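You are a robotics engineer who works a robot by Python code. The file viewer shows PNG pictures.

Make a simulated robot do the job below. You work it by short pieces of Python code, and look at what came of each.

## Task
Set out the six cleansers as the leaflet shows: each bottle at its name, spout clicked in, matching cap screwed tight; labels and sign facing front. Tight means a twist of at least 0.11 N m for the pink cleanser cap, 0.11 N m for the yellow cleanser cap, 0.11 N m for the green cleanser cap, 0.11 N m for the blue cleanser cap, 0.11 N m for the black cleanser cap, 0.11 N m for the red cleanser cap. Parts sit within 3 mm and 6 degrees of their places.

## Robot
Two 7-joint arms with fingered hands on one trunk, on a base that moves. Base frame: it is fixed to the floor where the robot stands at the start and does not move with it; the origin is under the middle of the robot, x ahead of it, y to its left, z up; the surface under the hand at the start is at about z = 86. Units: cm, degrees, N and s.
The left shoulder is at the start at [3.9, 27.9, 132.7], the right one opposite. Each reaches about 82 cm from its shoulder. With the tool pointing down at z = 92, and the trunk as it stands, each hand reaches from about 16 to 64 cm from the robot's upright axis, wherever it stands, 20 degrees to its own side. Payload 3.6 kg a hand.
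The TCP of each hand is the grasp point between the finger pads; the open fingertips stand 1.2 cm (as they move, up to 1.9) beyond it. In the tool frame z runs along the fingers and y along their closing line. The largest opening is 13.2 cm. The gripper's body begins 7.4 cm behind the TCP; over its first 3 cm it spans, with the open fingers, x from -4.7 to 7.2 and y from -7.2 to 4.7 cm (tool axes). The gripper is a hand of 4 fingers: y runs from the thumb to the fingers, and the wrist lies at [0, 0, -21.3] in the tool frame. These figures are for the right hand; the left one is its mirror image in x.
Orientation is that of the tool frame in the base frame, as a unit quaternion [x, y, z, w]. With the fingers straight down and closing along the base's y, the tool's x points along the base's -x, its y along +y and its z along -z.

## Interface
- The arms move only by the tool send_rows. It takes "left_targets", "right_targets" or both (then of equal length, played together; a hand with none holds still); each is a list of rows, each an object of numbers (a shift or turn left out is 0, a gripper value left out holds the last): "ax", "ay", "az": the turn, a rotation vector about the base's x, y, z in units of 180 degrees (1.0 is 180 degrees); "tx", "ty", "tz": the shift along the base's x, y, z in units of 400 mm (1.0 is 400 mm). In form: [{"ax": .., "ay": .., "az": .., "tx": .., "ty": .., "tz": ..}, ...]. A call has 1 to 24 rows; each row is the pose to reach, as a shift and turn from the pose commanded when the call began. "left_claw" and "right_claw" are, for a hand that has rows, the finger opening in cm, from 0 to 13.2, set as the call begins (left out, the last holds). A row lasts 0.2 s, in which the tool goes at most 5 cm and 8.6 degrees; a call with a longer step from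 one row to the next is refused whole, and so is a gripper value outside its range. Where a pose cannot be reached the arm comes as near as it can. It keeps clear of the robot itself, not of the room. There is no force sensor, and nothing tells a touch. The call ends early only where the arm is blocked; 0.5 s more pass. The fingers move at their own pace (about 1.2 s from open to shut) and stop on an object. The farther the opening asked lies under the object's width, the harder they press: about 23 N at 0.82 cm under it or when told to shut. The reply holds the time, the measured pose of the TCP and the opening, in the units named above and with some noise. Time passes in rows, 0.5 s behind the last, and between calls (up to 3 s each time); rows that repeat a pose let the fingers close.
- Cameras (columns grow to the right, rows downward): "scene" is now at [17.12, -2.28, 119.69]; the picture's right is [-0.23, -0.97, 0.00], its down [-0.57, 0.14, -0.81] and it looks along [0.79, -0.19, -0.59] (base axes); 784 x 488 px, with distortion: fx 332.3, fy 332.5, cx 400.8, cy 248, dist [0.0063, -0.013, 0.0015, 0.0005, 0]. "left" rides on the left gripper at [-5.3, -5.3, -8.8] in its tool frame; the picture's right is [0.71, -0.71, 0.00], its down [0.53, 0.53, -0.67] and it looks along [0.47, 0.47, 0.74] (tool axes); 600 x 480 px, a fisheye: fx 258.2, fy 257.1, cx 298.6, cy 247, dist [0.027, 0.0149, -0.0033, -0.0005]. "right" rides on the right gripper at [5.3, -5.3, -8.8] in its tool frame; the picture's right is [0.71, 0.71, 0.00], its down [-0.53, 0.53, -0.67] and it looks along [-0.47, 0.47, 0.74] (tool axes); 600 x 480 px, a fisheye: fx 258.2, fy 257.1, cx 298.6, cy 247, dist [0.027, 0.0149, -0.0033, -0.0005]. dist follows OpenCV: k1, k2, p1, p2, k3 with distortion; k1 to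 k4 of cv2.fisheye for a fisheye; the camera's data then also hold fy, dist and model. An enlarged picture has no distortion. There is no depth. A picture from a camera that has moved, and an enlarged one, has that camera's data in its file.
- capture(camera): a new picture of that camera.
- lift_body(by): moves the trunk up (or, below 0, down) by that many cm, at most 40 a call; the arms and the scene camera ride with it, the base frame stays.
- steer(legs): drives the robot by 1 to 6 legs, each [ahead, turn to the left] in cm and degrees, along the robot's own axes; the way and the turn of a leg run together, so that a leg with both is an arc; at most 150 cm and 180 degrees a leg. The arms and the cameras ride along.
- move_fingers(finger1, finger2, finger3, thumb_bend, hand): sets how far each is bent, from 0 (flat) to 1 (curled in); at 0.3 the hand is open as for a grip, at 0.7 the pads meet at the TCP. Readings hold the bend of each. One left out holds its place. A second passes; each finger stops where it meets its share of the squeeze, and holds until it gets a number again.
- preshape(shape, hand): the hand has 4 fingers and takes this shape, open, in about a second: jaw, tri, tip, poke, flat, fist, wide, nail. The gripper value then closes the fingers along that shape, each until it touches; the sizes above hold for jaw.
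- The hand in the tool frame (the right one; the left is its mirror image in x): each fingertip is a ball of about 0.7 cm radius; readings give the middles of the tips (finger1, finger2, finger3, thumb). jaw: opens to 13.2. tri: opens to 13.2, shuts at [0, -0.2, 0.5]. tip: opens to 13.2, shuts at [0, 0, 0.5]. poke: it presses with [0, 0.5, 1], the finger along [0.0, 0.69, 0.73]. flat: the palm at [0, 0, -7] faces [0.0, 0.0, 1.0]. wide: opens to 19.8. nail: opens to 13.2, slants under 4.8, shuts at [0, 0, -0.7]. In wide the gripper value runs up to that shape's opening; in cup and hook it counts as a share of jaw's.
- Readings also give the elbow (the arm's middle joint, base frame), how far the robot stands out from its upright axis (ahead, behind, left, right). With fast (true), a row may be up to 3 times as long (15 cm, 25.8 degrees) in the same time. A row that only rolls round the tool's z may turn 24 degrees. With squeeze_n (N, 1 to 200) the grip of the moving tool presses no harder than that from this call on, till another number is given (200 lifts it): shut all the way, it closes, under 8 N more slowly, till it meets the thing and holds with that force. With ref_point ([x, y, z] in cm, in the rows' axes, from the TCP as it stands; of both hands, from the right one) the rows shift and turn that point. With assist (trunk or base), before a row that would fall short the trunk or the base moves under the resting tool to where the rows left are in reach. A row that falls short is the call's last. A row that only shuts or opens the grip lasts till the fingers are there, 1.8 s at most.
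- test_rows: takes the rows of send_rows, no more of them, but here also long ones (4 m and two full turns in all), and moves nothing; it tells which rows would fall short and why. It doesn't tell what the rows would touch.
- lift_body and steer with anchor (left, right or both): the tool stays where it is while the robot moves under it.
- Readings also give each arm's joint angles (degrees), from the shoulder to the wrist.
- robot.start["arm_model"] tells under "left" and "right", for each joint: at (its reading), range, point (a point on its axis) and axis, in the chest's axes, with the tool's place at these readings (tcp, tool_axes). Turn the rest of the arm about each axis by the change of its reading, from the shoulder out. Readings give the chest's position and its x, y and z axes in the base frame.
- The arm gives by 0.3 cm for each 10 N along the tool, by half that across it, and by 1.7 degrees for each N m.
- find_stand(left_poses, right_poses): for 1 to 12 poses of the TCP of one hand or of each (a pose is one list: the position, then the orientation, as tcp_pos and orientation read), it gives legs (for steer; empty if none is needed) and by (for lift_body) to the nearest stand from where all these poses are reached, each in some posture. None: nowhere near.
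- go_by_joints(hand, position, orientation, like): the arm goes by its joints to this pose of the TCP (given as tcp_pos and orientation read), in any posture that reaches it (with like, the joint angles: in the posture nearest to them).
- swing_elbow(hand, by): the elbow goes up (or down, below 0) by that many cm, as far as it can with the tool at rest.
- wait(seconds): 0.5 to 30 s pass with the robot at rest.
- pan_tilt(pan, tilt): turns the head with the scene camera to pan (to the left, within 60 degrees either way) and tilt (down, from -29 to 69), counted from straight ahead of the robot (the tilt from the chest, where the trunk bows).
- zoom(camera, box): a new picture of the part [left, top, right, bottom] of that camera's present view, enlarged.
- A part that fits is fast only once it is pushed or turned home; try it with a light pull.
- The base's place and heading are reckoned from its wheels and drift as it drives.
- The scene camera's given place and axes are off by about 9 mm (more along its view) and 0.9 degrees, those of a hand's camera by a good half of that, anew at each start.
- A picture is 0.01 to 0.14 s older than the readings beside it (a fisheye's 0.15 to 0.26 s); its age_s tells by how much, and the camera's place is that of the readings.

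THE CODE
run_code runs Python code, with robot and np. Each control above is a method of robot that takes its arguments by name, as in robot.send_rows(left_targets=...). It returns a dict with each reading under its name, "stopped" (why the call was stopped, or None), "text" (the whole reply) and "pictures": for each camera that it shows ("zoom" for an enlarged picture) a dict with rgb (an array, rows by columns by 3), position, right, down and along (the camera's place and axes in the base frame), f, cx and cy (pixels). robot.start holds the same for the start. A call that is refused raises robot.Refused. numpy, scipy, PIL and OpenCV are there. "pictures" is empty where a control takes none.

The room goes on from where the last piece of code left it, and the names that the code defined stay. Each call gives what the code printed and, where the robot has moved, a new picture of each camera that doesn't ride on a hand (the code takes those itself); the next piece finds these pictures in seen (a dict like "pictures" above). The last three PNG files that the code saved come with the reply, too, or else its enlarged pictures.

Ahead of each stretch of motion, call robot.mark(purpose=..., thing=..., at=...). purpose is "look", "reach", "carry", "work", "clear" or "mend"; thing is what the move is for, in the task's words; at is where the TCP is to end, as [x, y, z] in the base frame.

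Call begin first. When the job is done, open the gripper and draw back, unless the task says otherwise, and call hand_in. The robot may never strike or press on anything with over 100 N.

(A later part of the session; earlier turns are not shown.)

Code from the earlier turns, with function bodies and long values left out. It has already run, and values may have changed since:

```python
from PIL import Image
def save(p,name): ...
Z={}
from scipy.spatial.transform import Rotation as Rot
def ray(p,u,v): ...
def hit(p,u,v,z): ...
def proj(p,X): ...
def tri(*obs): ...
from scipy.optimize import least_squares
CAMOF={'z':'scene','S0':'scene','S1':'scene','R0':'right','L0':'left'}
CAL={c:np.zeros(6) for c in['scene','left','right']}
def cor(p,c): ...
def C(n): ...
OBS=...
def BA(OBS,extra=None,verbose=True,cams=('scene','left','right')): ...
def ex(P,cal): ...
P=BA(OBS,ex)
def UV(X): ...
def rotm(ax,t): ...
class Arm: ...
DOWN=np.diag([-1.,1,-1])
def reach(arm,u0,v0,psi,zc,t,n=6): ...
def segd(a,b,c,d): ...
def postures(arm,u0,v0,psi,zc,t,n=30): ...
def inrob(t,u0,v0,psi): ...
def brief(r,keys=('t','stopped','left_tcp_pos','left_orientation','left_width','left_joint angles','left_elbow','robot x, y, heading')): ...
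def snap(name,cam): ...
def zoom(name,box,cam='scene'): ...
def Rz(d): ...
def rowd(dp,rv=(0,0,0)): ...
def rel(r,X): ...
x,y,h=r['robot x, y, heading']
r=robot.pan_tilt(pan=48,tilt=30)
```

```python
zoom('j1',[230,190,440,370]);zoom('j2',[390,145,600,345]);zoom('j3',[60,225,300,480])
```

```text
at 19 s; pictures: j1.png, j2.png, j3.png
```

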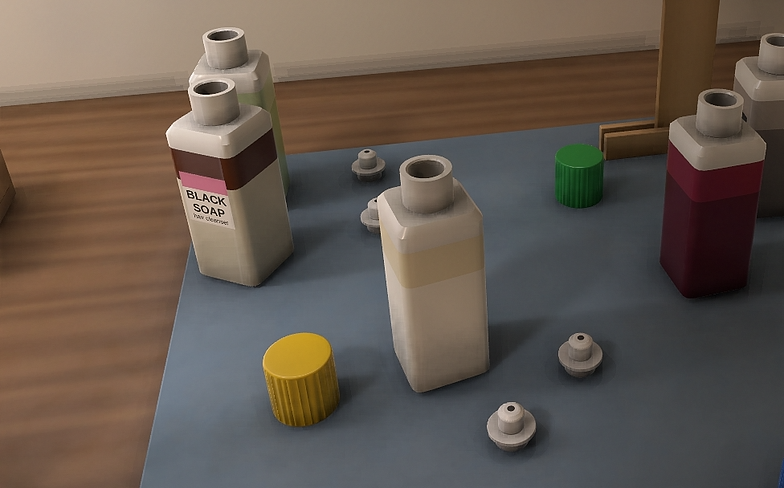

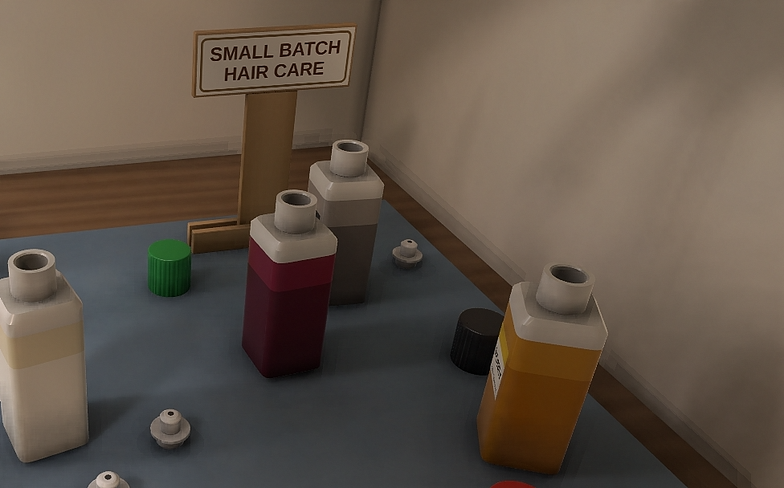

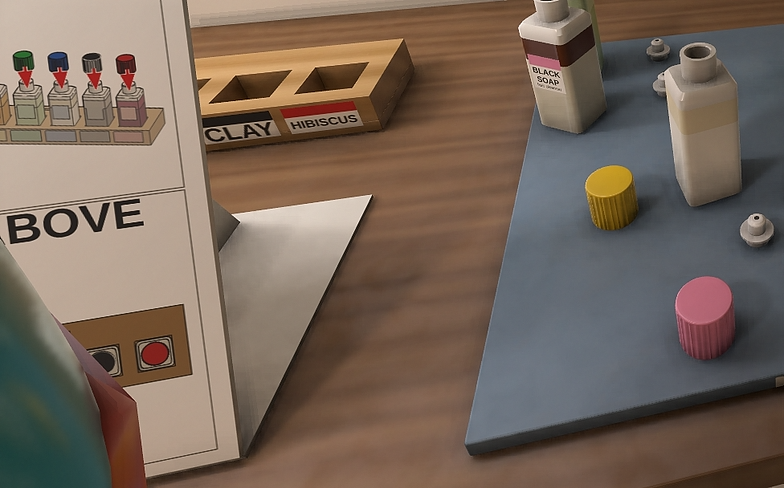

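```python
np.set_printoptions(precision=4,suppress=True,linewidth=170)
for n in['L5','i1','i2','i3','S5','j1','j2','j3']: print(n,Z[n]['position'],Z[n]['along'],Z[n]['right'])
for i in range(3):
    c=robot.capture(camera='left');p=c['pictures']['left'];print(p['position'],p['along'],list(c.keys()))
np.set_printoptions(precision=2,suppress=True,linewidth=170)
```

```text
L5 [ 36.99 -35.98 126.22] [ 0.2751  0.6104 -0.7427] [-0.9113  0.4118  0.0009]
i1 [ 36.99 -35.98 126.22] [ 0.2751  0.6104 -0.7427] [-0.9113  0.4118  0.0009]
i2 [ 36.99 -35.98 126.22] [ 0.2751  0.6104 -0.7427] [-0.9113  0.4118  0.0009]
i3 [ 36.99 -35.98 126.22] [ 0.2751  0.6104 -0.7427] [-0.9113  0.4118  0.0009]
S5 [ 20.3   -4.55 120.68] [ 0.8065 -0.3141 -0.5008] [-0.3634 -0.9316 -0.0008]
j1 [ 20.3   -4.55 120.68] [ 0.8065 -0.3141 -0.5008] [-0.3634 -0.9316 -0.0008]
j2 [ 20.3   -4.55 120.68] [ 0.8065 -0.3141 -0.5008] [-0.3634 -0.9316 -0.0008]
j3 [ 20.3   -4.55 120.68] [ 0.8065 -0.3141 -0.5008] [-0.3634 -0.9316 -0.0008]
[ 36.99 -35.98 126.22] [ 0.2751  0.6104 -0.7427] ['stopped', 'text', 'taken', 'pictures']
[ 36.99 -35.98 126.22] [ 0.2751  0.6104 -0.7427] ['stopped', 'text', 'taken', 'pictures']
[ 36.99 -35.98 126.22] [ 0.2751  0.6104 -0.7427] ['stopped', 'text', 'taken', 'pictures']
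at 19 s; pictures: none, as the robot has not moved
```

```python
STAND={n:0 for n in Z}
for n in['S5','L5','R5','i1','i2','i3','j1','j2','j3']: STAND[n]=5
for n in['S3','L3','R3','h1','h2','h3']: STAND[n]=3
def add(k,*o): OBS.setdefault(k,[]).extend(o)
add('rackTFR',('i3',245,157),('j3',370,96));add('rackBFR',('i3',253,97),('j3',381,129));add('rackTBR',('j3',404,39))
for i,c in {6:[(230,179),(156,191),(194,230),(263,219)],5:[(276,236),(207,247),(242,281),(305,272)],4:[(319,287),(253,298),(283,328),(345,319)],3:[(357,333),(294,342),(321,370),(381,362)],2:[(391,375),(331,383),(355,408),(413,401)],1:[(423,413),(365,420),(386,443),(442,437)]}.items():
    for nm,(u,v) in zip(['FR','BR','BL','FL'],c): add(f'p{i}{nm}',('i3',u,v))
for i,c in {6:[(352,88),(367,62),(313,67),(295,93)],5:[(272,95),(291,69),(236,74),(210,102)]}.items():
    for nm,(u,v) in zip(['FR','BR','BL','FL'],c): add(f'p{i}{nm}',('j3',u,v))
add('leafback',('i3',393,50),('j3',372,195));add('matFL',('j3',466,443))
add('sp1',('j1',511,408),('i1',440,131));add('sp2',('j1',580,338),('i1',339,84));add('sp3',('i1',172,272));add('sp4',('j1',368,152),('i1',85,297));add('sp5',('j2',409,241));add('sp6',('i1',145,220))
add('soapN',('j1',212,88));add('aloeN',('j1',224,35),('i1',118,491));add('milkN',('j1',426,167),('i1',324,321));add('hibN',('j2',296,198),('i2',199,544));add('clayN',('j2',350,147));add('honeyN',('j2',568,275),('i2',268,236))
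add('yellow',('j1',297,355),('i1',419,286));add('pink',('j3',704,298),('i1',574,177));add('green',('j1',579,155));add('redcap',('i2',476,293));add('blue',('i2',511,427),('a3',533,244));add('black',('i2',166,226))
G=dict(rx=78.6,ry=14.1,ra=-9.,rz=89.4,pitch=6.1,pk=4.3,zn=98.45,zs=88.8,zc=89.9)
GROUPZ={**{k:'zn' for k in['soapN','aloeN','milkN','hibN','clayN','honeyN']},**{f'sp{i}':'zs' for i in range(1,7)},**{k:'zc' for k in['pink','yellow','green','blue','black','redcap']},**{k:'rz' for k in['rackTFR','rackTBR']}}
def pocket(i,g=None,c=None):
    g=g or G;d=np.array([0,(6-i)*g['pitch'],0.])
    if c: d+=np.array([{'F':-1,'B':1}[c[0]],{'L':1,'R':-1}[c[1]],0])*g['pk']/2
    a=np.radians(g['ra']);return np.array([g['rx']+np.cos(a)*d[0]-np.sin(a)*d[1],g['ry']+np.sin(a)*d[0]+np.cos(a)*d[1],g['rz']])
def posekey(n): return (CAMOF[n],)+tuple(np.round(Z[n]['position'],2))
NOISE={};SOFF={}
def shifted(p,dn,so):
    q=dict(p);R=Rot.from_rotvec(np.radians(dn[3:])).as_matrix();Rs=rotm([0,0,1],np.radians(so[2]))
    q['position']=Rs@(np.array(p['position'])+dn[:3])+[so[0],so[1],0]
    for k in('right','down','along'): q[k]=Rs@R@np.array(p[k])
    return q
def CC(n): return cor(shifted(Z[n],NOISE.get(posekey(n),np.zeros(6)),SOFF.get(STAND.get(n,CUR),np.zeros(3))),CAL[CAMOF[n]])
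CUR=5
def BA2(OBS,verbose=True):
    cams=['scene','left','right'];gk=list(G);free=[k for k in OBS if not(k[0]=='p' and k[1].isdigit())]
    pk=sorted({posekey(n) for k in OBS for n,_,_ in OBS[k]});st=sorted({STAND.get(n,CUR) for k in OBS for n,_,_ in OBS[k]}-{CUR})
    X0=[]
    for k in free:
        if k in P: X=P[k]
        elif k in GROUPZ: n,u,v=OBS[k][0];X=hit(CC(n),u,v,G[GROUPZ[k]])
        else: X=tri(*[(CC(n),u,v) for n,u,v in OBS[k]])[0]
        X0.append(X)
    x0=np.concatenate([CAL[c] for c in cams]+[[G[k] for k in gk]]+[NOISE.get(k,np.zeros(6)) for k in pk]+[SOFF.get(s,np.zeros(3)) for s in st]+X0)
    by={}
    for k in OBS:
        for n,u,v in OBS[k]: by.setdefault(n,[]).append((k,u,v))
    def unpack(x):
        i=0;cal={}
        for c in cams: cal[c]=x[i:i+6];i+=6
        g=dict(zip(gk,x[i:i+len(gk)]));i+=len(gk);no={};so={}
        for k in pk: no[k]=x[i:i+6];i+=6
        for s in st: so[s]=x[i:i+3];i+=3
        Q=dict(zip(free,x[i:].reshape(-1,3)))
        for k in OBS:
            if k not in Q: Q[k]=pocket(int(k[1]),g,k[2:])
        return cal,g,no,so,Q
    PK={n:posekey(n) for n in by}
    def res(x):
        cal,g,no,so,Q=unpack(x);r=[]
        for n,l in by.items():
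            p=cor(shifted(Z[n],no[PK[n]],so.get(STAND.get(n,CUR),np.zeros(3))),cal[CAMOF[n]])
            r.append(((proj(p,[Q[k] for k,_,_ in l]).reshape(-1,2)-[(u,v) for _,u,v in l])/(0.8+p['f']*0.0003)).ravel())
        for c in cams:
            s=1 if c=='scene' else .55
            r+=[cal[c][:3]/(s*np.array([.5,.5,.8])),cal[c][3:]/(s*.55)]
        for k in pk: r.append(no[k]/[.09,.09,.09,.07,.07,.07])
        for s in st: r.append(so[s]/[1,1,.7])
        r.append([(Q[k][2]-g[GROUPZ[k]])/.02 for k in free if k in GROUPZ])
        return np.concatenate(r)
    s=least_squares(res,x0,loss='soft_l1',max_nfev=40)
    cal,g,no,so,Q=unpack(s.x);CAL.update(cal);G.update({k:float(v) for k,v in g.items()});NOISE.update(no);SOFF.update(so);P.update(Q)
    cov=np.linalg.pinv(s.jac.T@s.jac);sd=np.sqrt(np.diag(cov))
    print(CAL,'\nsd left',sd[6:12],'cost',round(s.cost,1),len(s.fun));print({k:round(v,2) for k,v in G.items()},SOFF)
    if verbose:
        for k in OBS:
            e=[(n,round(float(np.linalg.norm(proj(CC(n),P[k])-[u,v])),1)) for n,u,v in OBS[k]]
            if k in free or max(x[1] for x in e)>2: print(k,P[k],[x for x in e if x[1]>2])
BA2(OBS)
```

```text
{'scene': array([ 0.84, -0.2 ,  0.83, -0.41,  0.77, -0.5 ]), 'left': array([ 0.08, -0.07,  0.4 ,  0.06, -0.01,  0.06]), 'right': array([-0.19,  0.33,  0.12, -0.14, -0.59, -0.56])} 
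sd left [0.26 0.22 0.33 0.11 0.21 0.23] cost 58.7 329
{'rx': 78.46, 'ry': 15.0, 'ra': -8.12, 'rz': 89.62, 'pitch': 6.22, 'pk': 4.25, 'zn': 98.75, 'zs': 89.03, 'zc': 90.06} {0: array([ 0.16, -0.11,  0.63])}
matFL [42.77  3.36 86.43] [('j3', 2.1)]
leafback [65.43 11.11 85.95] []
rackTFR [74.08 11.6  89.62] [('d1', 2.9)]
rackBFR [74.26 11.67 85.95] []
rackTBR [83.89 10.21 89.62] []
p6BL [80.86 16.81 89.62] [('j3', 3.3)]
pink [44.14 -9.63 90.05] []
yellow [55.85 -5.85 90.07] []
sp1 [ 49.89 -14.66  89.03] [('e1', 2.7)]
sp2 [ 53.21 -19.5   89.04] []
sp3 [ 69.74 -12.33  89.03] []
sp4 [ 76.15 -12.92  89.03] []
sp5 [ 65.01 -44.56  89.03] []
redcap [ 39.94 -32.45  90.05] [('e3', 2.3)]
honeyN [ 45.75 -38.25  98.75] []
hibN [ 58.03 -29.42  98.75] [('e3', 2.2)]
clayN [ 63.73 -36.88  98.75] []
milkN [ 56.5  -12.92  98.75] []
soapN [68.79 -4.13 98.75] []
aloeN [76.12 -5.18 98.75] []
leafTR [ 61.44  11.79 112.24] []
green [ 68.74 -25.74  90.06] [('e3', 2.2)]
p5FR [76.93 19.36 89.62] [('j3', 3.4)]
p5BL [81.74 22.97 89.62] [('i3', 2.9)]
sp6 [ 68.42 -16.37  89.03] []
blue [ 41.   -25.46  90.06] []
black [ 53.   -41.48  90.06] []
at 19 s; pictures: none, as the robot has not moved
```

```python
CMD=dict(p=np.array([39.95,-28.85,117.6]),phi=-69.3)
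LAST={}
def yaw_of(q):
    R=Rot.from_quat(q).as_matrix()@DOWN.T;return np.degrees(np.arctan2(R[1,0],R[0,0]))
def tilt_of(q):
    R=Rot.from_quat(q).as_matrix();return np.degrees(np.array([R[0,2],R[1,2]]))
def plan(wps,step=4.5,astep=8.0,rnd=3.0,last=None):
    pts=[np.r_[CMD['p'],CMD['phi']]]+[np.array(w,float) for w in wps];sc=np.array([1,1,1,step/astep])
    dense=[pts[0]]
    for i in range(1,len(pts)):
        if i<len(pts)-1 and rnd>0:
            a,b,c=pts[i-1],pts[i],pts[i+1];la=np.linalg.norm((a-b)[:3])+1e-6;lc=np.linalg.norm((c-b)[:3])+1e-6
            s=b+(a-b)*min(.5,rnd/la);e=b+(c-b)*min(.5,rnd/lc)
            for t in np.linspace(0,1,9): dense.append((1-t)**2*s+2*t*(1-t)*b+t*t*e)
        else: dense.append(pts[i])
    D=np.array(dense);d=np.diff(D,axis=0);L=np.r_[0,np.cumsum(np.maximum(np.linalg.norm(d[:,:3],axis=1),np.abs(d[:,3])*sc[3])+1e-9)]
    tot=L[-1]
    for n in range(1,200):
        i=np.arange(n);v=np.minimum(1,np.minimum((i+1)*.45,(n-i)*(last or .35)))
        if v.sum()*step>=tot: break
    S=np.cumsum(v)/v.sum()*tot
    return np.stack([np.interp(S,L,D[:,k]) for k in range(4)],1)
def torows(W,base): return [rowd(w[:3]-base[:3],(0,0,w[3]-base[3])) for w in W]
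def report(r):
    LAST['r']=r;e=np.array(r['left_tcp_pos'])-CMD['p']
    print('t',r['t'],'stop',r['stopped'],'cmd',CMD['p'],round(CMD['phi'],1),'err',e,'dyaw',round((yaw_of(r['left_orientation'])-CMD['phi']+180)%360-180,1),'tilt',tilt_of(r['left_orientation']),'w',r['left_width'],'\n   q',r['left_joint angles'],'elb',r['left_elbow'],'chest',r['chest position'])
def send(W,claw=None,sq=None,test=True):
    W=np.atleast_2d(np.array(W,float))
    for i in range(0,len(W),24):
        ch=W[i:i+24];rows=torows(ch,np.r_[CMD['p'],CMD['phi']]);kw={}
        if test:
            t=robot.test_rows(left_targets=rows)['text']
            if not t.startswith('every row'): raise RuntimeError(t)
        if claw is not None and i==0: kw['left_claw']=claw
        if sq is not None and i==0: kw['squeeze_n']=sq
        r=robot.send_rows(left_targets=rows,**kw);CMD['p']=ch[-1,:3].copy();CMD['phi']=float(ch[-1,3]);report(r)
        if r['stopped']: print(r['text']);raise RuntimeError('stopped')
    return r
def go(*wps,claw=None,sq=None,**k): return send(plan(wps,**k),claw,sq)
robot.mark(purpose='reach',thing='black soap bottle',at=[68.8,-4.1,97.9])
r=go([66,-6.5,112,-38],[68.8,-4.1,106,-35],claw=6.0)
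snap('L6','left');snap('S6','scene');print(r['left_fingertips'],r['left_bend'])
```

```text
t 21.7 stop None cmd [ 68.8  -4.1 106. ] -35.0 err [ 0.05 -0.04  0.02] dyaw -0.3 tilt [-0.07 -0.22] w 6.01 
   q [36.1, 108.1, -58.7, 114.1, -81.4, 62.5, -38.1] elb [64.63, 21.45, 140.26] chest [8.29, 6.16, 131.12]
[[-3.68, -0.02, 0.41], [0.02, 3.7, 0.45], [3.77, 0.02, 0.5], [-0.04, -3.7, 0.52]] [0.52, 0.52, 0.52, 0.52]
at 22 s; pictures: scene, L6.png, S6.png
```

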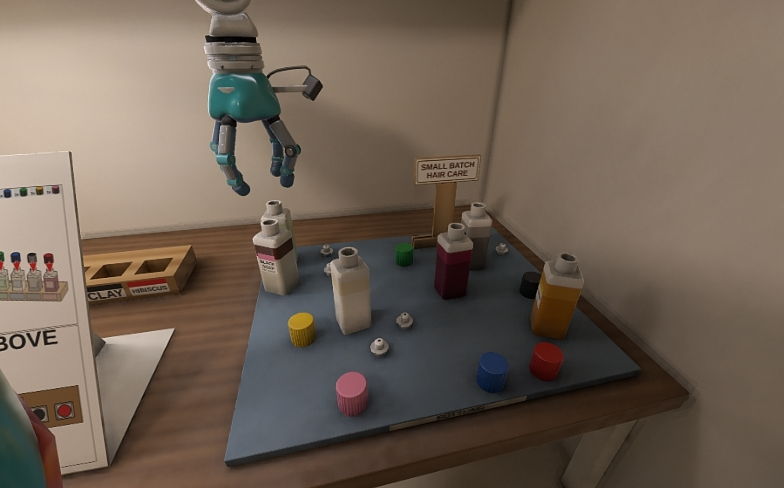

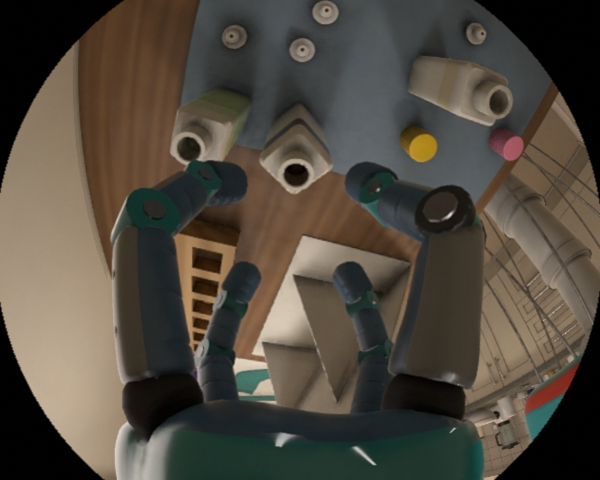

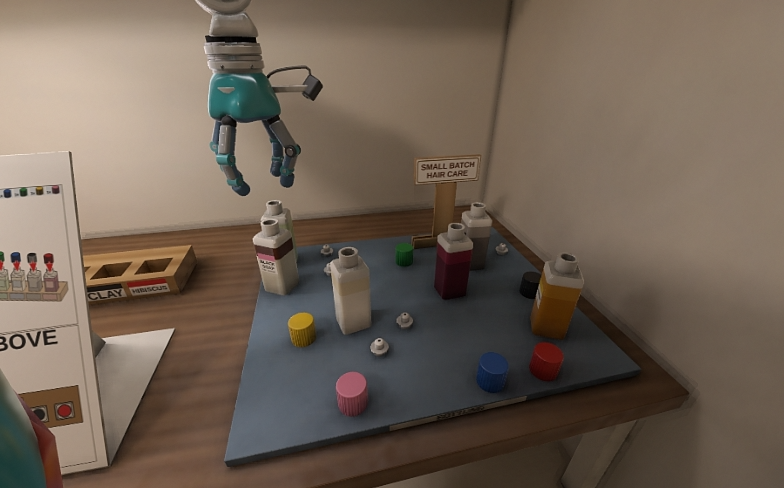

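```python
zoom('k1',[245,95,350,200],'left');zoom('k2',[195,90,345,240],'scene');zoom('k3',[170,210,330,370],'left')
```

```text
at 22 s; pictures: k1.png, k2.png, k3.png
```

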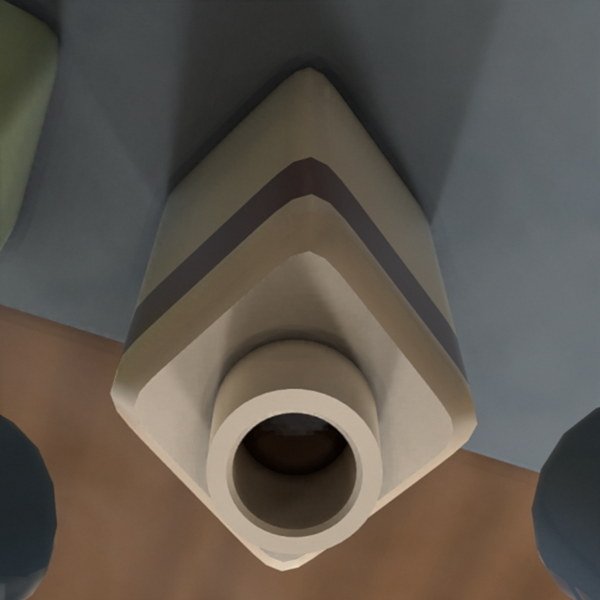

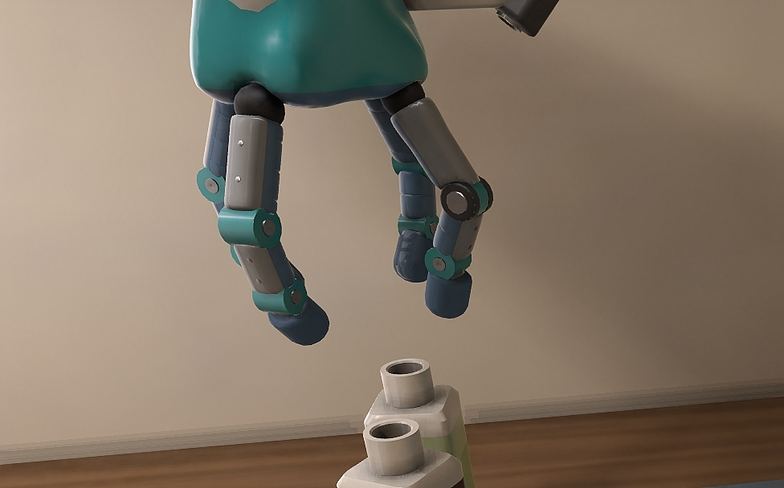

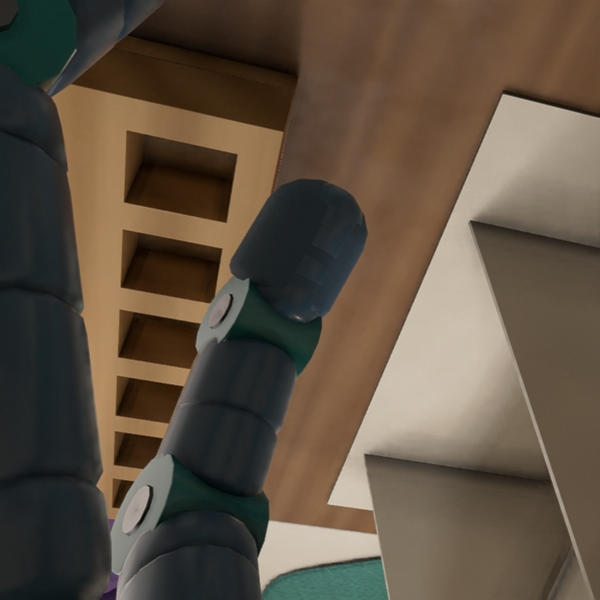

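```python
zoom('k4',[165,0,350,175],'left');zoom('k5',[390,15,540,175],'left')
```

```text
at 22 s; pictures: k4.png, k5.png
```

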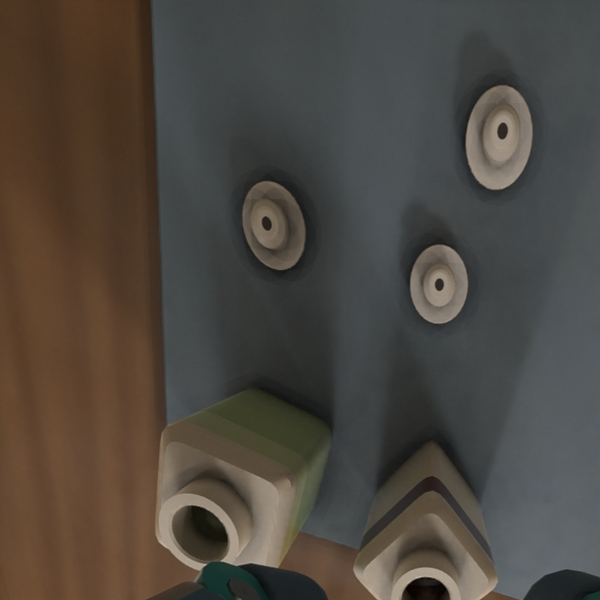

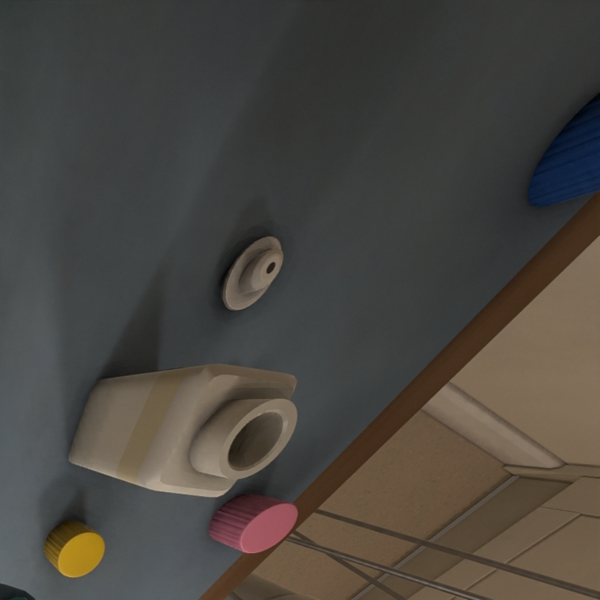

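```python
from scipy.ndimage import map_coordinates,gaussian_filter
from PIL import ImageDraw
def circ(X,r,n=72,nrm=(0,0,1),a0=0,a1=360):
    t=np.radians(np.linspace(a0,a1,n,endpoint=(a1-a0)<360));nrm=np.array(nrm,float);nrm/=np.linalg.norm(nrm);e1=np.cross([0,1,0],nrm);e1/=np.linalg.norm(e1);e2=np.cross(nrm,e1)
    return np.array(X)+r*(np.outer(np.cos(t),e1)+np.outer(np.sin(t),e2))
def edges(img,uv,nn,w):
    s=np.arange(-w,w+.01,.5);pts=uv[:,None]+nn[:,None]*s[None,:,None]
    prof=np.stack([map_coordinates(img[...,c],[pts[...,1],pts[...,0]],order=1,mode='nearest') for c in range(3)],-1)
    g=np.linalg.norm(np.gradient(prof,axis=1),axis=2);gw=g*np.exp(-.5*(s/w*1.0)**2)
    k=np.clip(gw.argmax(1),1,len(s)-2);i=np.arange(len(uv));a,b,c=g[i,k-1],g[i,k],g[i,k+1];d=np.clip(.5*(a-c)/(a-2*b+c-1e-9),-1,1)
    ok=(uv[:,0]>2)&(uv[:,1]>2)&(uv[:,0]<img.shape[1]-3)&(uv[:,1]<img.shape[0]-3)
    return s[k]+.5*d,b*ok
def fitmodel(pics,model,x0,ws=(8,4,2.5),gmin=1.0,prior=None,draw=None):
    # model(x,p)-> list of 3D polylines
    x=np.array(x0,float);imgs=[gaussian_filter(np.asarray(p['rgb']).astype(float),(.8,.8,0)) for p in pics]
    for w in ws:
        E=[]
        for p,img in zip(pics,imgs):
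            UVs=[proj(p,c) for c in model(x,p)];N=[]
            for uv in UVs:
                t=np.gradient(uv,axis=0);t/=np.linalg.norm(t,axis=1)[:,None]+1e-9;N.append(np.c_[-t[:,1],t[:,0]])
            uv=np.concatenate(UVs);nn=np.concatenate(N);d,g=edges(img,uv,nn,w);E.append((uv+nn*d[:,None],nn,g>gmin))
        def res(x):
            r=[(((np.concatenate([proj(p,c) for c in model(x,p)])-e)*nn).sum(1))[ok] for p,(e,nn,ok) in zip(pics,E)]
            if prior is not None: r.append((x-np.array(x0))/np.array(prior))
            return np.concatenate(r)
        s=least_squares(res,x,loss='cauchy',f_scale=max(.6,w/4));x=s.x
    inl=(np.abs(s.fun)<1).mean()
    if draw: overlay(pics[0],model(x,pics[0]),draw)
    return x,round(float(inl),2)
def overlay(p,curves,name,col=(0,255,0),ret=False):
    im=Image.fromarray(np.asarray(p['rgb']).astype(np.uint8));d=ImageDraw.Draw(im)
    for c in curves:
        for u,v in np.atleast_2d(proj(p,c)): d.ellipse([u-.7,v-.7,u+.7,v+.7],fill=col)
    if ret: return im
    im.save(name+'.png')
p=CC('k1');X=hit(p,294,471,G['zn'])
x,i=fitmodel([p],lambda x,p:[circ([x[0],x[1],G['zn']],x[2]),circ([x[0],x[1],G['zn']],x[3])],[X[0],X[1],1.25,.93],draw='o1');print(x,i)
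uv=proj(p,[x[0],x[1],G['zn']]);print(uv)
add('soapN',('k1',*uv));add('aloeN',('k4',199,533));add('sp4',('k4',267,223));add('sp3',('k4',439,284));add('sp6',('k4',502,131));add('sp1',('k5',271,268));add('yellow',('k5',81,554));add('pink',('k5',270,527));add('milkN',('k5',257,438))
add('leafback',('k3',503,92));add('rackTFR',('k3',283,131));add('rackBFR',('k3',298,76))
add('p6BR',('k3',127,131));add('p6FR',('k3',238,154));add('p6FL',('k3',227,222));add('p6BL',('k3',124,202));add('p5BR',('k3',123,229));add('p5FR',('k3',222,248));add('p5BL',('k3',121,287));add('p4BR',('k3',120,309));add('p4BL',('k3',118,357));add('p3BR',('k3',117,376));add('p3BL',('k3',116,415));add('p2BR',('k3',115,431));add('p2BL',('k3',114,465));add('p1BR',('k3',113,478))
add('soapN',('k2',394,431));add('aloeN',('k2',405,368))
BA2(OBS)
```

```text
[68.9  -4.05  1.2   0.89] 0.56
[293.68 476.86]
{'scene': array([ 0.89, -0.23,  0.79, -0.4 ,  0.57, -0.56]), 'left': array([ 0.01, -0.06,  0.31,  0.  , -0.18, -0.13]), 'right': array([-0.33,  0.29,  0.17, -0.21, -0.57, -0.67])} 
sd left [0.22 0.22 0.32 0.1  0.18 0.18] cost 262.5 397
{'rx': 78.9, 'ry': 15.37, 'ra': -8.0, 'rz': 89.37, 'pitch': 6.26, 'pk': 4.32, 'zn': 98.64, 'zs': 88.9, 'zc': 89.9} {0: array([ 0.08, -0.16,  0.72])}
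matFL [42.87  3.45 86.2 ] [('j3', 2.3)]
leafback [65.68 11.34 85.72] []
rackTFR [74.55 11.92 89.37] [('d1', 2.3)]
rackBFR [74.62 11.96 85.71] []
rackTBR [84.41 10.55 89.37] []
p6BL [81.34 17.21 89.37] [('j3', 3.1)]
p6BR [80.74 12.93 89.37] [('j3', 2.1)]
pink [44.26 -9.65 89.89] []
yellow [56.06 -5.79 89.9 ] []
sp1 [ 50.04 -14.7   88.9 ] [('e1', 2.6), ('k5', 146.1)]
sp2 [ 53.41 -19.51  88.91] []
sp3 [ 69.98 -12.21  88.9 ] []
sp4 [ 76.38 -12.75  88.9 ] [('j1', 2.1), ('i1', 3.3)]
sp5 [ 65.33 -44.63  88.9 ] []
redcap [ 40.11 -32.56  89.89] [('e3', 2.1)]
honeyN [ 45.92 -38.35  98.65] [('a2', 2.1)]
hibN [ 58.27 -29.46  98.65] []
clayN [ 64.05 -36.95  98.64] []
milkN [ 56.74 -12.9   98.64] []
soapN [69.05 -3.97 98.65] [('k2', 2.2)]
aloeN [76.46 -5.02 98.64] []
leafTR [ 61.6   11.99 112.25] []
green [ 69.09 -25.74  89.9 ] [('e3', 2.2)]
p5FR [77.33 19.73 89.37] [('j3', 3.1)]
p5BL [82.21 23.41 89.37] [('i3', 3.0)]
sp6 [ 68.58 -16.21  88.9 ] [('i1', 3.4)]
blue [ 41.15 -25.54  89.9 ] []
black [ 53.24 -41.6   89.9 ] []
at 22 s; pictures: o1.png
```

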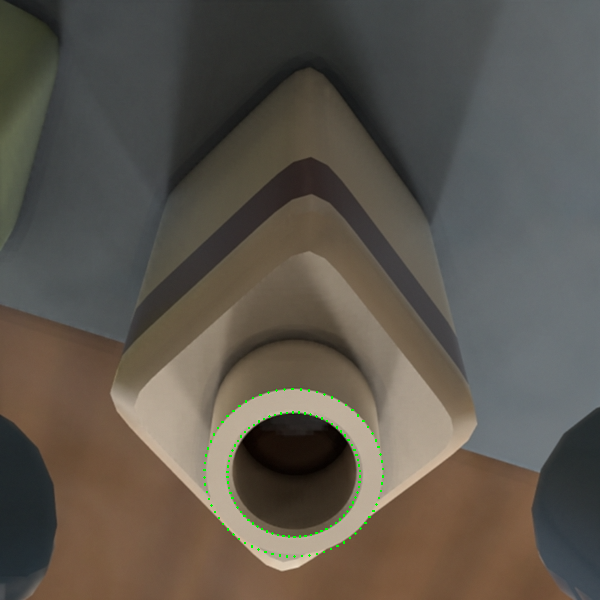

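```python
print(proj(CC('k5'),[P['sp1'],P['sp2']]))
OBS['sp1']=[o for o in OBS['sp1'] if o[0]!='k5'];add('sp2',('k5',271,268));BA2(OBS,False)
def rsq(X,yaw,hw,rc,p=None,n=8,vis=None):
    # rounded square: list of side polylines; vis='near' keeps sides that face the camera, 'far' the others
    out=[]
    for k in range(4):
        a=np.radians(yaw+90*k);nn=np.array([np.cos(a),np.sin(a),0]);t=np.array([-nn[1],nn[0],0])
        c=np.array(X)+nn*hw
        if vis:
            f=(np.array(p['position'])-c)@nn
            if (vis=='near' and f<1.0) or (vis=='far' and f>0): continue
        out.append(c+np.outer(np.linspace(-(hw-rc),hw-rc,n),t))
    return out
p=CC('k1');zn=G['zn']
for nm,(u,v) in dict(shoulder_top=(310,253),band_top=(311,195),band_bot=(311,158),bottom=(310,67),neckbase=(297,339)).items():
    o,d=ray(p,u,v);print(nm,[ (z_,np.round(np.linalg.norm(hit(p,u,v,z_)[:2]-P['soapN'][:2]),2)) for z_ in (97,96.5,96,95,94,93,86.3)])
q=CC('j1')
for nm,(u,v) in dict(sh=(222,140),bt=(226,158),bb=(233,190),bot=(255,288),nb=(217,124)).items():
    o,d=ray(q,u,v);dd=P['soapN'][:2]-o[:2];rr=1.2 if nm=='nb' else 2.55;t=(np.linalg.norm(dd)-rr)/np.linalg.norm(d[:2]);print(nm,o+d*t)
```

```text
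[[249.02 412.46]
 [275.08 265.61]]
{'scene': array([ 0.9 , -0.19,  0.81, -0.38,  0.58, -0.56]), 'left': array([ 0.  , -0.04,  0.3 ,  0.05, -0.11, -0.08]), 'right': array([-0.29,  0.29,  0.18, -0.18, -0.61, -0.66])} 
sd left [0.22 0.22 0.31 0.1  0.17 0.18] cost 78.2 397
{'rx': 78.85, 'ry': 15.35, 'ra': -7.95, 'rz': 89.35, 'pitch': 6.24, 'pk': 4.32, 'zn': 98.63, 'zs': 88.86, 'zc': 89.91} {0: array([ 0.06, -0.18,  0.74])}
shoulder_top [(97, np.float64(2.41)), (96.5, np.float64(2.26)), (96, np.float64(2.11)), (95, np.float64(1.81)), (94, np.float64(1.52)), (93, np.float64(1.22)), (86.3, np.float64(0.84))]
band_top [(97, np.float64(3.12)), (96.5, np.float64(2.99)), (96, np.float64(2.86)), (95, np.float64(2.6)), (94, np.float64(2.35)), (93, np.float64(2.09)), (86.3, np.float64(0.43))]
band_bot [(97, np.float64(3.55)), (96.5, np.float64(3.44)), (96, np.float64(3.32)), (95, np.float64(3.09)), (94, np.float64(2.86)), (93, np.float64(2.62)), (86.3, np.float64(1.08))]
bottom [(97, np.float64(4.56)), (96.5, np.float64(4.47)), (96, np.float64(4.38)), (95, np.float64(4.2)), (94, np.float64(4.03)), (93, np.float64(3.85)), (86.3, np.float64(2.68))]
neckbase [(97, np.float64(1.26)), (96.5, np.float64(1.07)), (96, np.float64(0.89)), (95, np.float64(0.53)), (94, np.float64(0.16)), (93, np.float64(0.2)), (86.3, np.float64(2.65))]
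sh [66.48 -4.07 96.64]
bt [66.48 -4.08 95.53]
bb [66.48 -4.1  93.48]
bot [66.48 -4.18 86.62]
nb [67.82 -3.94 96.95]
at 22 s; pictures: none, as the robot has not moved
```

```python
p=CC('k1');X=P['soapN']
def m(x,p):
    cx,cy,yaw,hw,z1,z2,zb,hw2,zs=x
    return rsq([cx,cy,z1],yaw,hw,.6,p,vis='near')+rsq([cx,cy,z2],yaw,hw,.6,p,vis='near')+rsq([cx,cy,zb],yaw,hw,.7,p,vis='near')+rsq([cx,cy,zs],yaw,hw2,.6,p)+[circ([cx,cy,G['zn']],1.2,36),circ([cx,cy,G['zn']],.88,36)]
x,i=fitmodel([p,CC('j1')],m,[X[0],X[1],141,2.03,95.3,93.3,86.3,1.8,96.85],ws=(10,5,3),draw='o1');print(x,i)
overlay(CC('j1'),m(x,CC('j1')),'o2')
```

```text
Traceback (most recent call last):
  File "code34", line 6, in <module>
    x,i=fitmodel([p,CC('j1')],m,[X[0],X[1],141,2.03,95.3,93.3,86.3,1.8,96.85],ws=(10,5,3),draw='o1');print(x,i)
        ~~~~~~~~^^^^^^^^^^^^^^^^^^^^^^^^^^^^^^^^^^^^^^^^^^^^^^^^^^^^^^^^^^^^^^^^^^^^^^^^^^^^^^^^^^^^
  File "code32", line 28, in fitmodel
    s=least_squares(res,x,loss='cauchy',f_scale=max(.6,w/4));x=s.x
  File "code32", line 25, in res
    r=[(((np.concatenate([proj(p,c) for c in model(x,p)])-e)*nn).sum(1))[ok] for p,(e,nn,ok) in zip(pics,E)]
          ~~~~~~~~~~~~~~~~~~~~~~~~~~~~~~~~~~~~~~~~~~~~~~~^~
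ValueError: operands could not be broadcast together with shapes (128,2) (152,2)
at 22 s; pictures: none, as the robot has not moved
```

```python
def nearsides(X,yaw,p,hw=2.0,th=1.0):
    return [k for k in range(4) if (np.array(p['position'])-X)[:2]@[np.cos(np.radians(yaw+90*k)),np.sin(np.radians(yaw+90*k))]-hw>th]
def sides(X,yaw,hw,rc,ks,n=8):
    s=rsq(X,yaw,hw,rc,n=n);return [s[k] for k in ks]
p=CC('k1');X=P['soapN']
def m(x,p):
    cx,cy,yaw,hw,z1,z2,zb,hw2,zs=x;ks=nearsides(X,141,p)
    return sides([cx,cy,z1],yaw,hw,.6,ks)+sides([cx,cy,z2],yaw,hw,.6,ks)+sides([cx,cy,zb],yaw,hw,.7,ks)+rsq([cx,cy,zs],yaw,hw2,.6,p)+[circ([cx,cy,G['zn']],1.2,36),circ([cx,cy,G['zn']],.88,36)]
x,i=fitmodel([p,CC('j1')],m,[X[0],X[1],141,2.03,95.3,93.3,86.3,1.8,96.85],ws=(10,5,3),draw='o1');print(x,i)
overlay(CC('j1'),m(x,CC('j1')),'o2')
```

```text
[ 69.03  -3.97 139.85   2.13  95.63  93.62  86.98   1.86  96.99] 0.6
at 22 s; pictures: o1.png, o2.png
```

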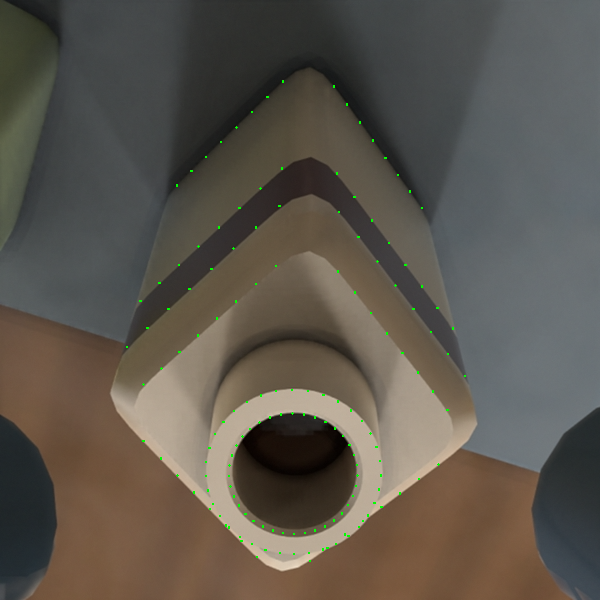

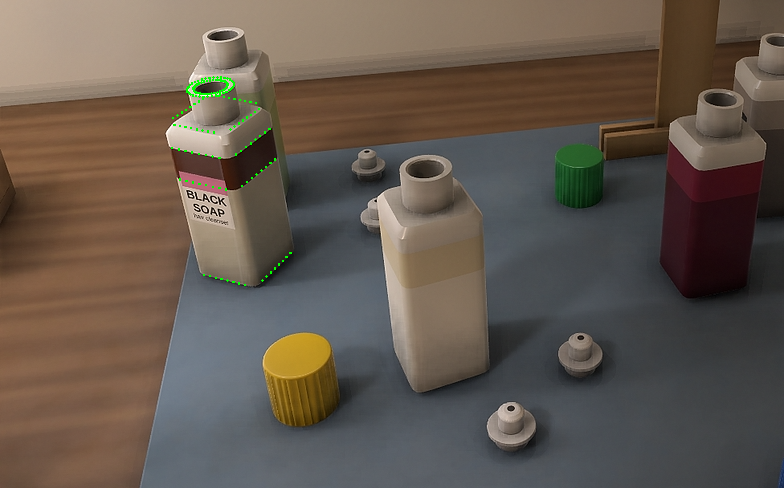

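```python
robot.mark(purpose='reach',thing='black soap bottle',at=[69.0,-3.97,98.45])
r=go([69.0,-3.95,103,-35],[69.0,-3.95,98.45,-35],claw=4.4)
def hold(claw,sq=None,n=1): return send([np.r_[CMD['p'],CMD['phi']]]*n,claw,sq,test=False)
r=hold(0,14)
print(r['left_fingertips'],r['left_bend'])
snap('L7','left');zoom('l1',[235,150,365,280],'left');zoom('l2',[225,175,335,305],'scene')
```

```text
t 23.0 stop None cmd [69.   -3.95 98.45] -35.0 err [-0.14 -0.17 -0.01] dyaw -0.2 tilt [-0.14 -0.07] w 4.44 
   q [31.1, 99.7, -62.2, 109.8, -90.0, 56.2, -35.3] elb [65.68, 20.06, 135.69] chest [8.3, 6.14, 131.12]
t 24.9 stop None cmd [69.   -3.95 98.45] -35.0 err [-0.09 -0.11 -0.02] dyaw -0.2 tilt [-0.14 -0.07] w 2.15 
   q [31.0, 99.7, -62.1, 109.7, -89.9, 56.2, -35.5] elb [65.76, 19.97, 136.41] chest [8.29, 6.14, 131.12]
[[-1.29, -0.02, 0.43], [0.01, 1.58, 0.39], [1.96, 0.05, 0.52], [0.02, -1.56, 0.48]] [0.67, 0.65, 0.63, 0.64]
at 25 s; pictures: scene, L7.png, l1.png, l2.png
```

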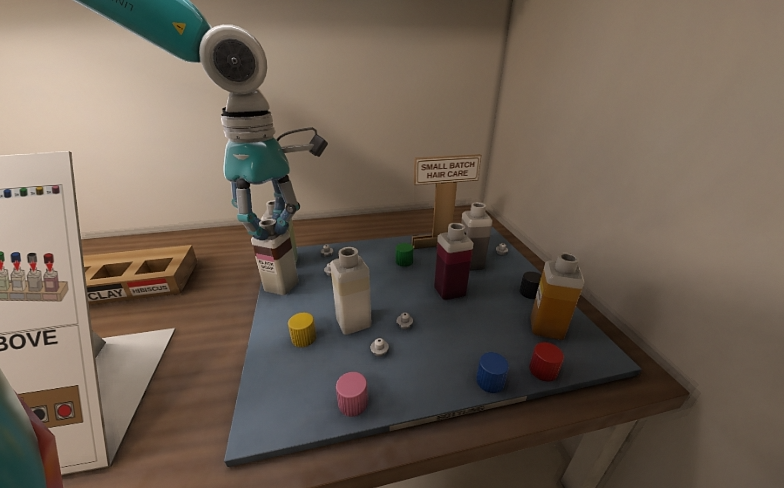

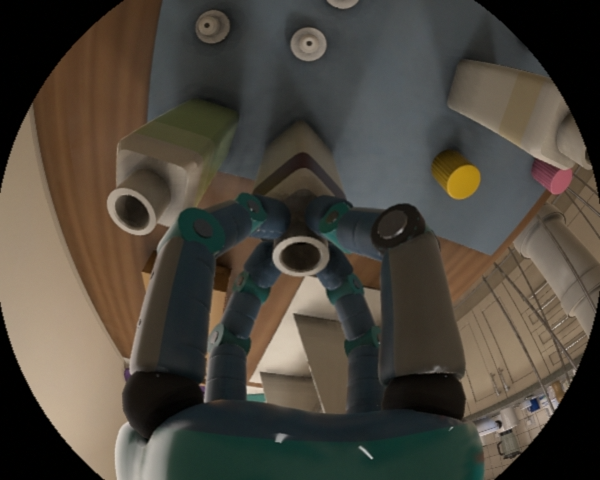

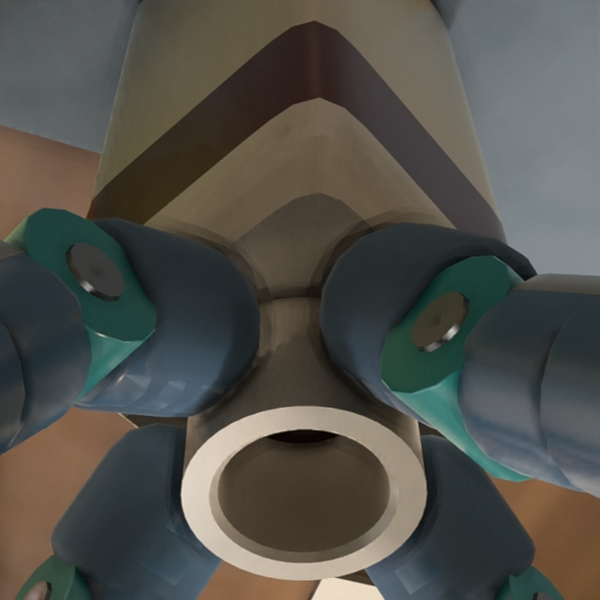

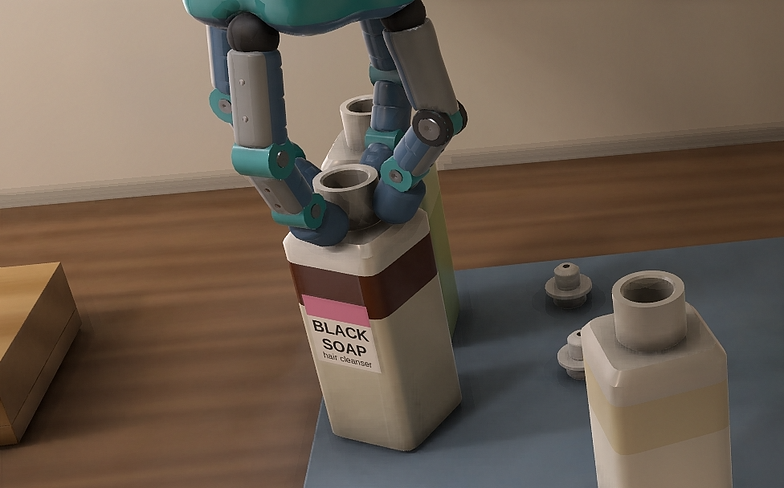

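```python
def tool(p_or_r,X):
    r=p_or_r;return Rot.from_quat(r['left_orientation']).inv().apply(np.array(X)-r['left_tcp_pos'])
p=C('l1');X=hit(p,304,492,98.63)
x,i=fitmodel([p],lambda x,p:[circ(x[:3],1.2),circ(x[:3],x[3])],[*X,.92],ws=(14,6,3),draw='o1');print(x,i,tool(LAST['r'],x[:3]))
zoom('l3',[100,0,340,240],'left');zoom('l4',[420,130,540,230],'left')
```

```text
[68.81 -3.9  98.99  0.92] 0.73 [ 0.17  0.07 -0.56]
at 25 s; pictures: o1.png, l3.png, l4.png
```

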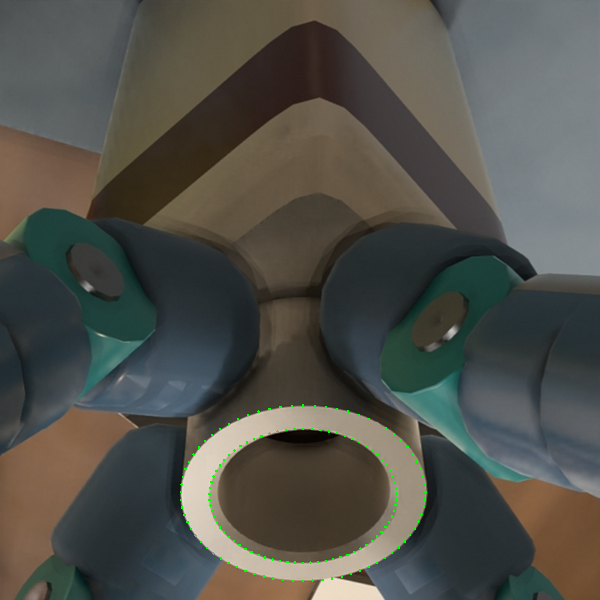

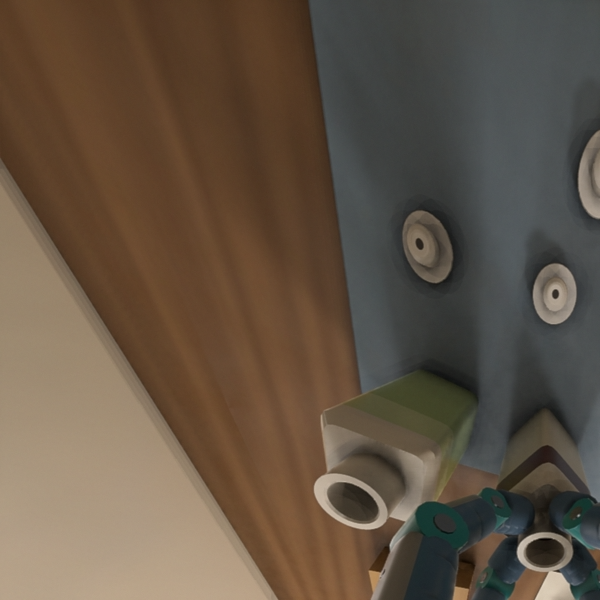

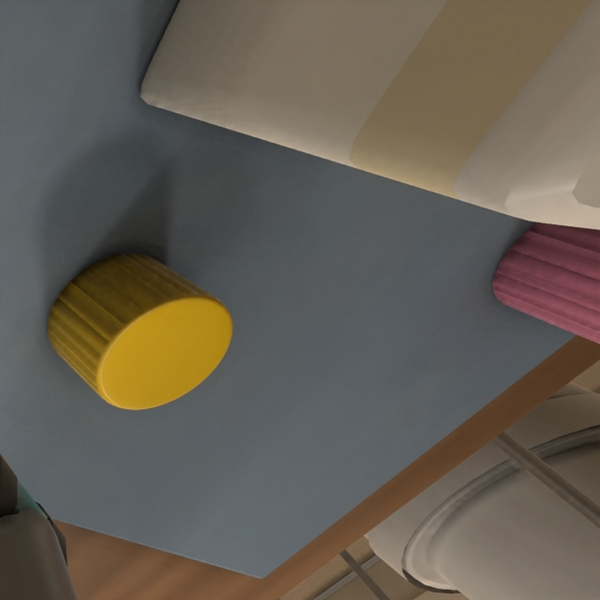

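```python
def neckfit(n,X0,r=1.2,ri=.92,draw=None,ws=(10,5,3),pic=None):
    p=pic or C(n)
    x,i=fitmodel([p],lambda x,p:[circ(x[:3],r),circ(x[:3],ri)],list(X0),ws=ws,draw=draw);return x,i,proj(p,x),np.linalg.norm(x-p['position'])
for n,k,uv in[('k1','soapN',(294,475)),('k4','aloeN',(199,533)),('l3','aloeN',(351,500)),('k5','milkN',(257,438)),('i2','honeyN',(268,236)),('i1','milkN',(324,321))]:
    x,i,uv,d=neckfit(n,hit(C(n),*uv,98.63),ws=(4,3,2));print(n,k,x,i,uv,round(d,2),'BA',P[k],round(np.linalg.norm(P[k]-CC(n)['position']),2))
print(proj(CC('l3'),[P['sp4'],P['sp3'],P['aloeN']]),proj(CC('l4'),[P['yellow'],P['matFL']]),proj(CC('l2'),P['soapN']))
print(hit(CC('l2'),345,179,98.63))
```

```text
k1 soapN [69.02 -4.03 98.7 ] 0.83 [293.92 475.4 ] 17.39 BA [69.03 -3.98 98.63] 17.55
k4 aloeN [76.41 -5.01 98.65] 0.76 [198.74 534.56] 18.13 BA [76.46 -5.03 98.62] 18.23
l3 aloeN [76.23 -5.21 99.  ] 0.9 [351.66 503.54] 11.71 BA [76.46 -5.03 98.62] 12.18
k5 milkN [ 56.72 -12.83  98.67] 0.91 [256.32 441.1 ] 20.68 BA [ 56.68 -12.92  98.63] 20.81
i2 honeyN [ 45.87 -38.23  98.84] 0.57 [270.87 238.15] 28.62 BA [ 45.91 -38.36  98.63] 28.77
i1 milkN [ 56.68 -12.93  98.86] 0.92 [323.64 320.55] 40.54 BA [ 56.68 -12.92  98.63] 40.65
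[[417.49 248.25]
 [550.08 296.55]
 [352.5  501.26]] [[148.27 352.7 ]
 [240.79 566.52]] [351.45 176.47]
[68.88 -3.73 98.63]
at 25 s; pictures: none, as the robot has not moved
```

```python
R6=dict(left_tcp_pos=[68.85,-4.14,106.02],left_fingertips=[[-3.68,-0.02,0.41],[0.02,3.7,0.45],[3.77,0.02,0.5],[-0.04,-3.7,0.52]],left_orientation=(Rz(-35.3)*Rot.from_matrix(DOWN)).as_quat())
R7=LAST['r']
def tips(r): return Rot.from_quat(r['left_orientation']).apply(r['left_fingertips'])+r['left_tcp_pos']
def balls(p,Xs,R=.7): return [circ(X,R,40,nrm=X-p['position']+[1e-3,0,0]) for X in Xs]
def big(p,curves,box,s):
    im=Image.fromarray(np.asarray(p['rgb']).astype(np.uint8)).crop(box);im=im.resize((im.width*s,im.height*s),Image.BICUBIC);d=ImageDraw.Draw(im)
    for c in curves:
        for u,v in np.atleast_2d(proj(p,c)): u=(u-box[0]+.5)*s;v=(v-box[1]+.5)*s;d.ellipse([u-1,v-1,u+1,v+1],fill=(0,255,0))
    return im
p=CC('k2');big(p,balls(p,tips(R6)),(220,180,520,400),3).save('o1.png')
p=CC('l2');big(p,balls(p,tips(R7)),(230,110,480,290),3).save('o2.png')
p=C('L6');big(p,balls(p,tips(R6)),(170,130,430,330),3).save('o3.png')
```

```text
at 25 s; pictures: o1.png, o2.png, o3.png
```

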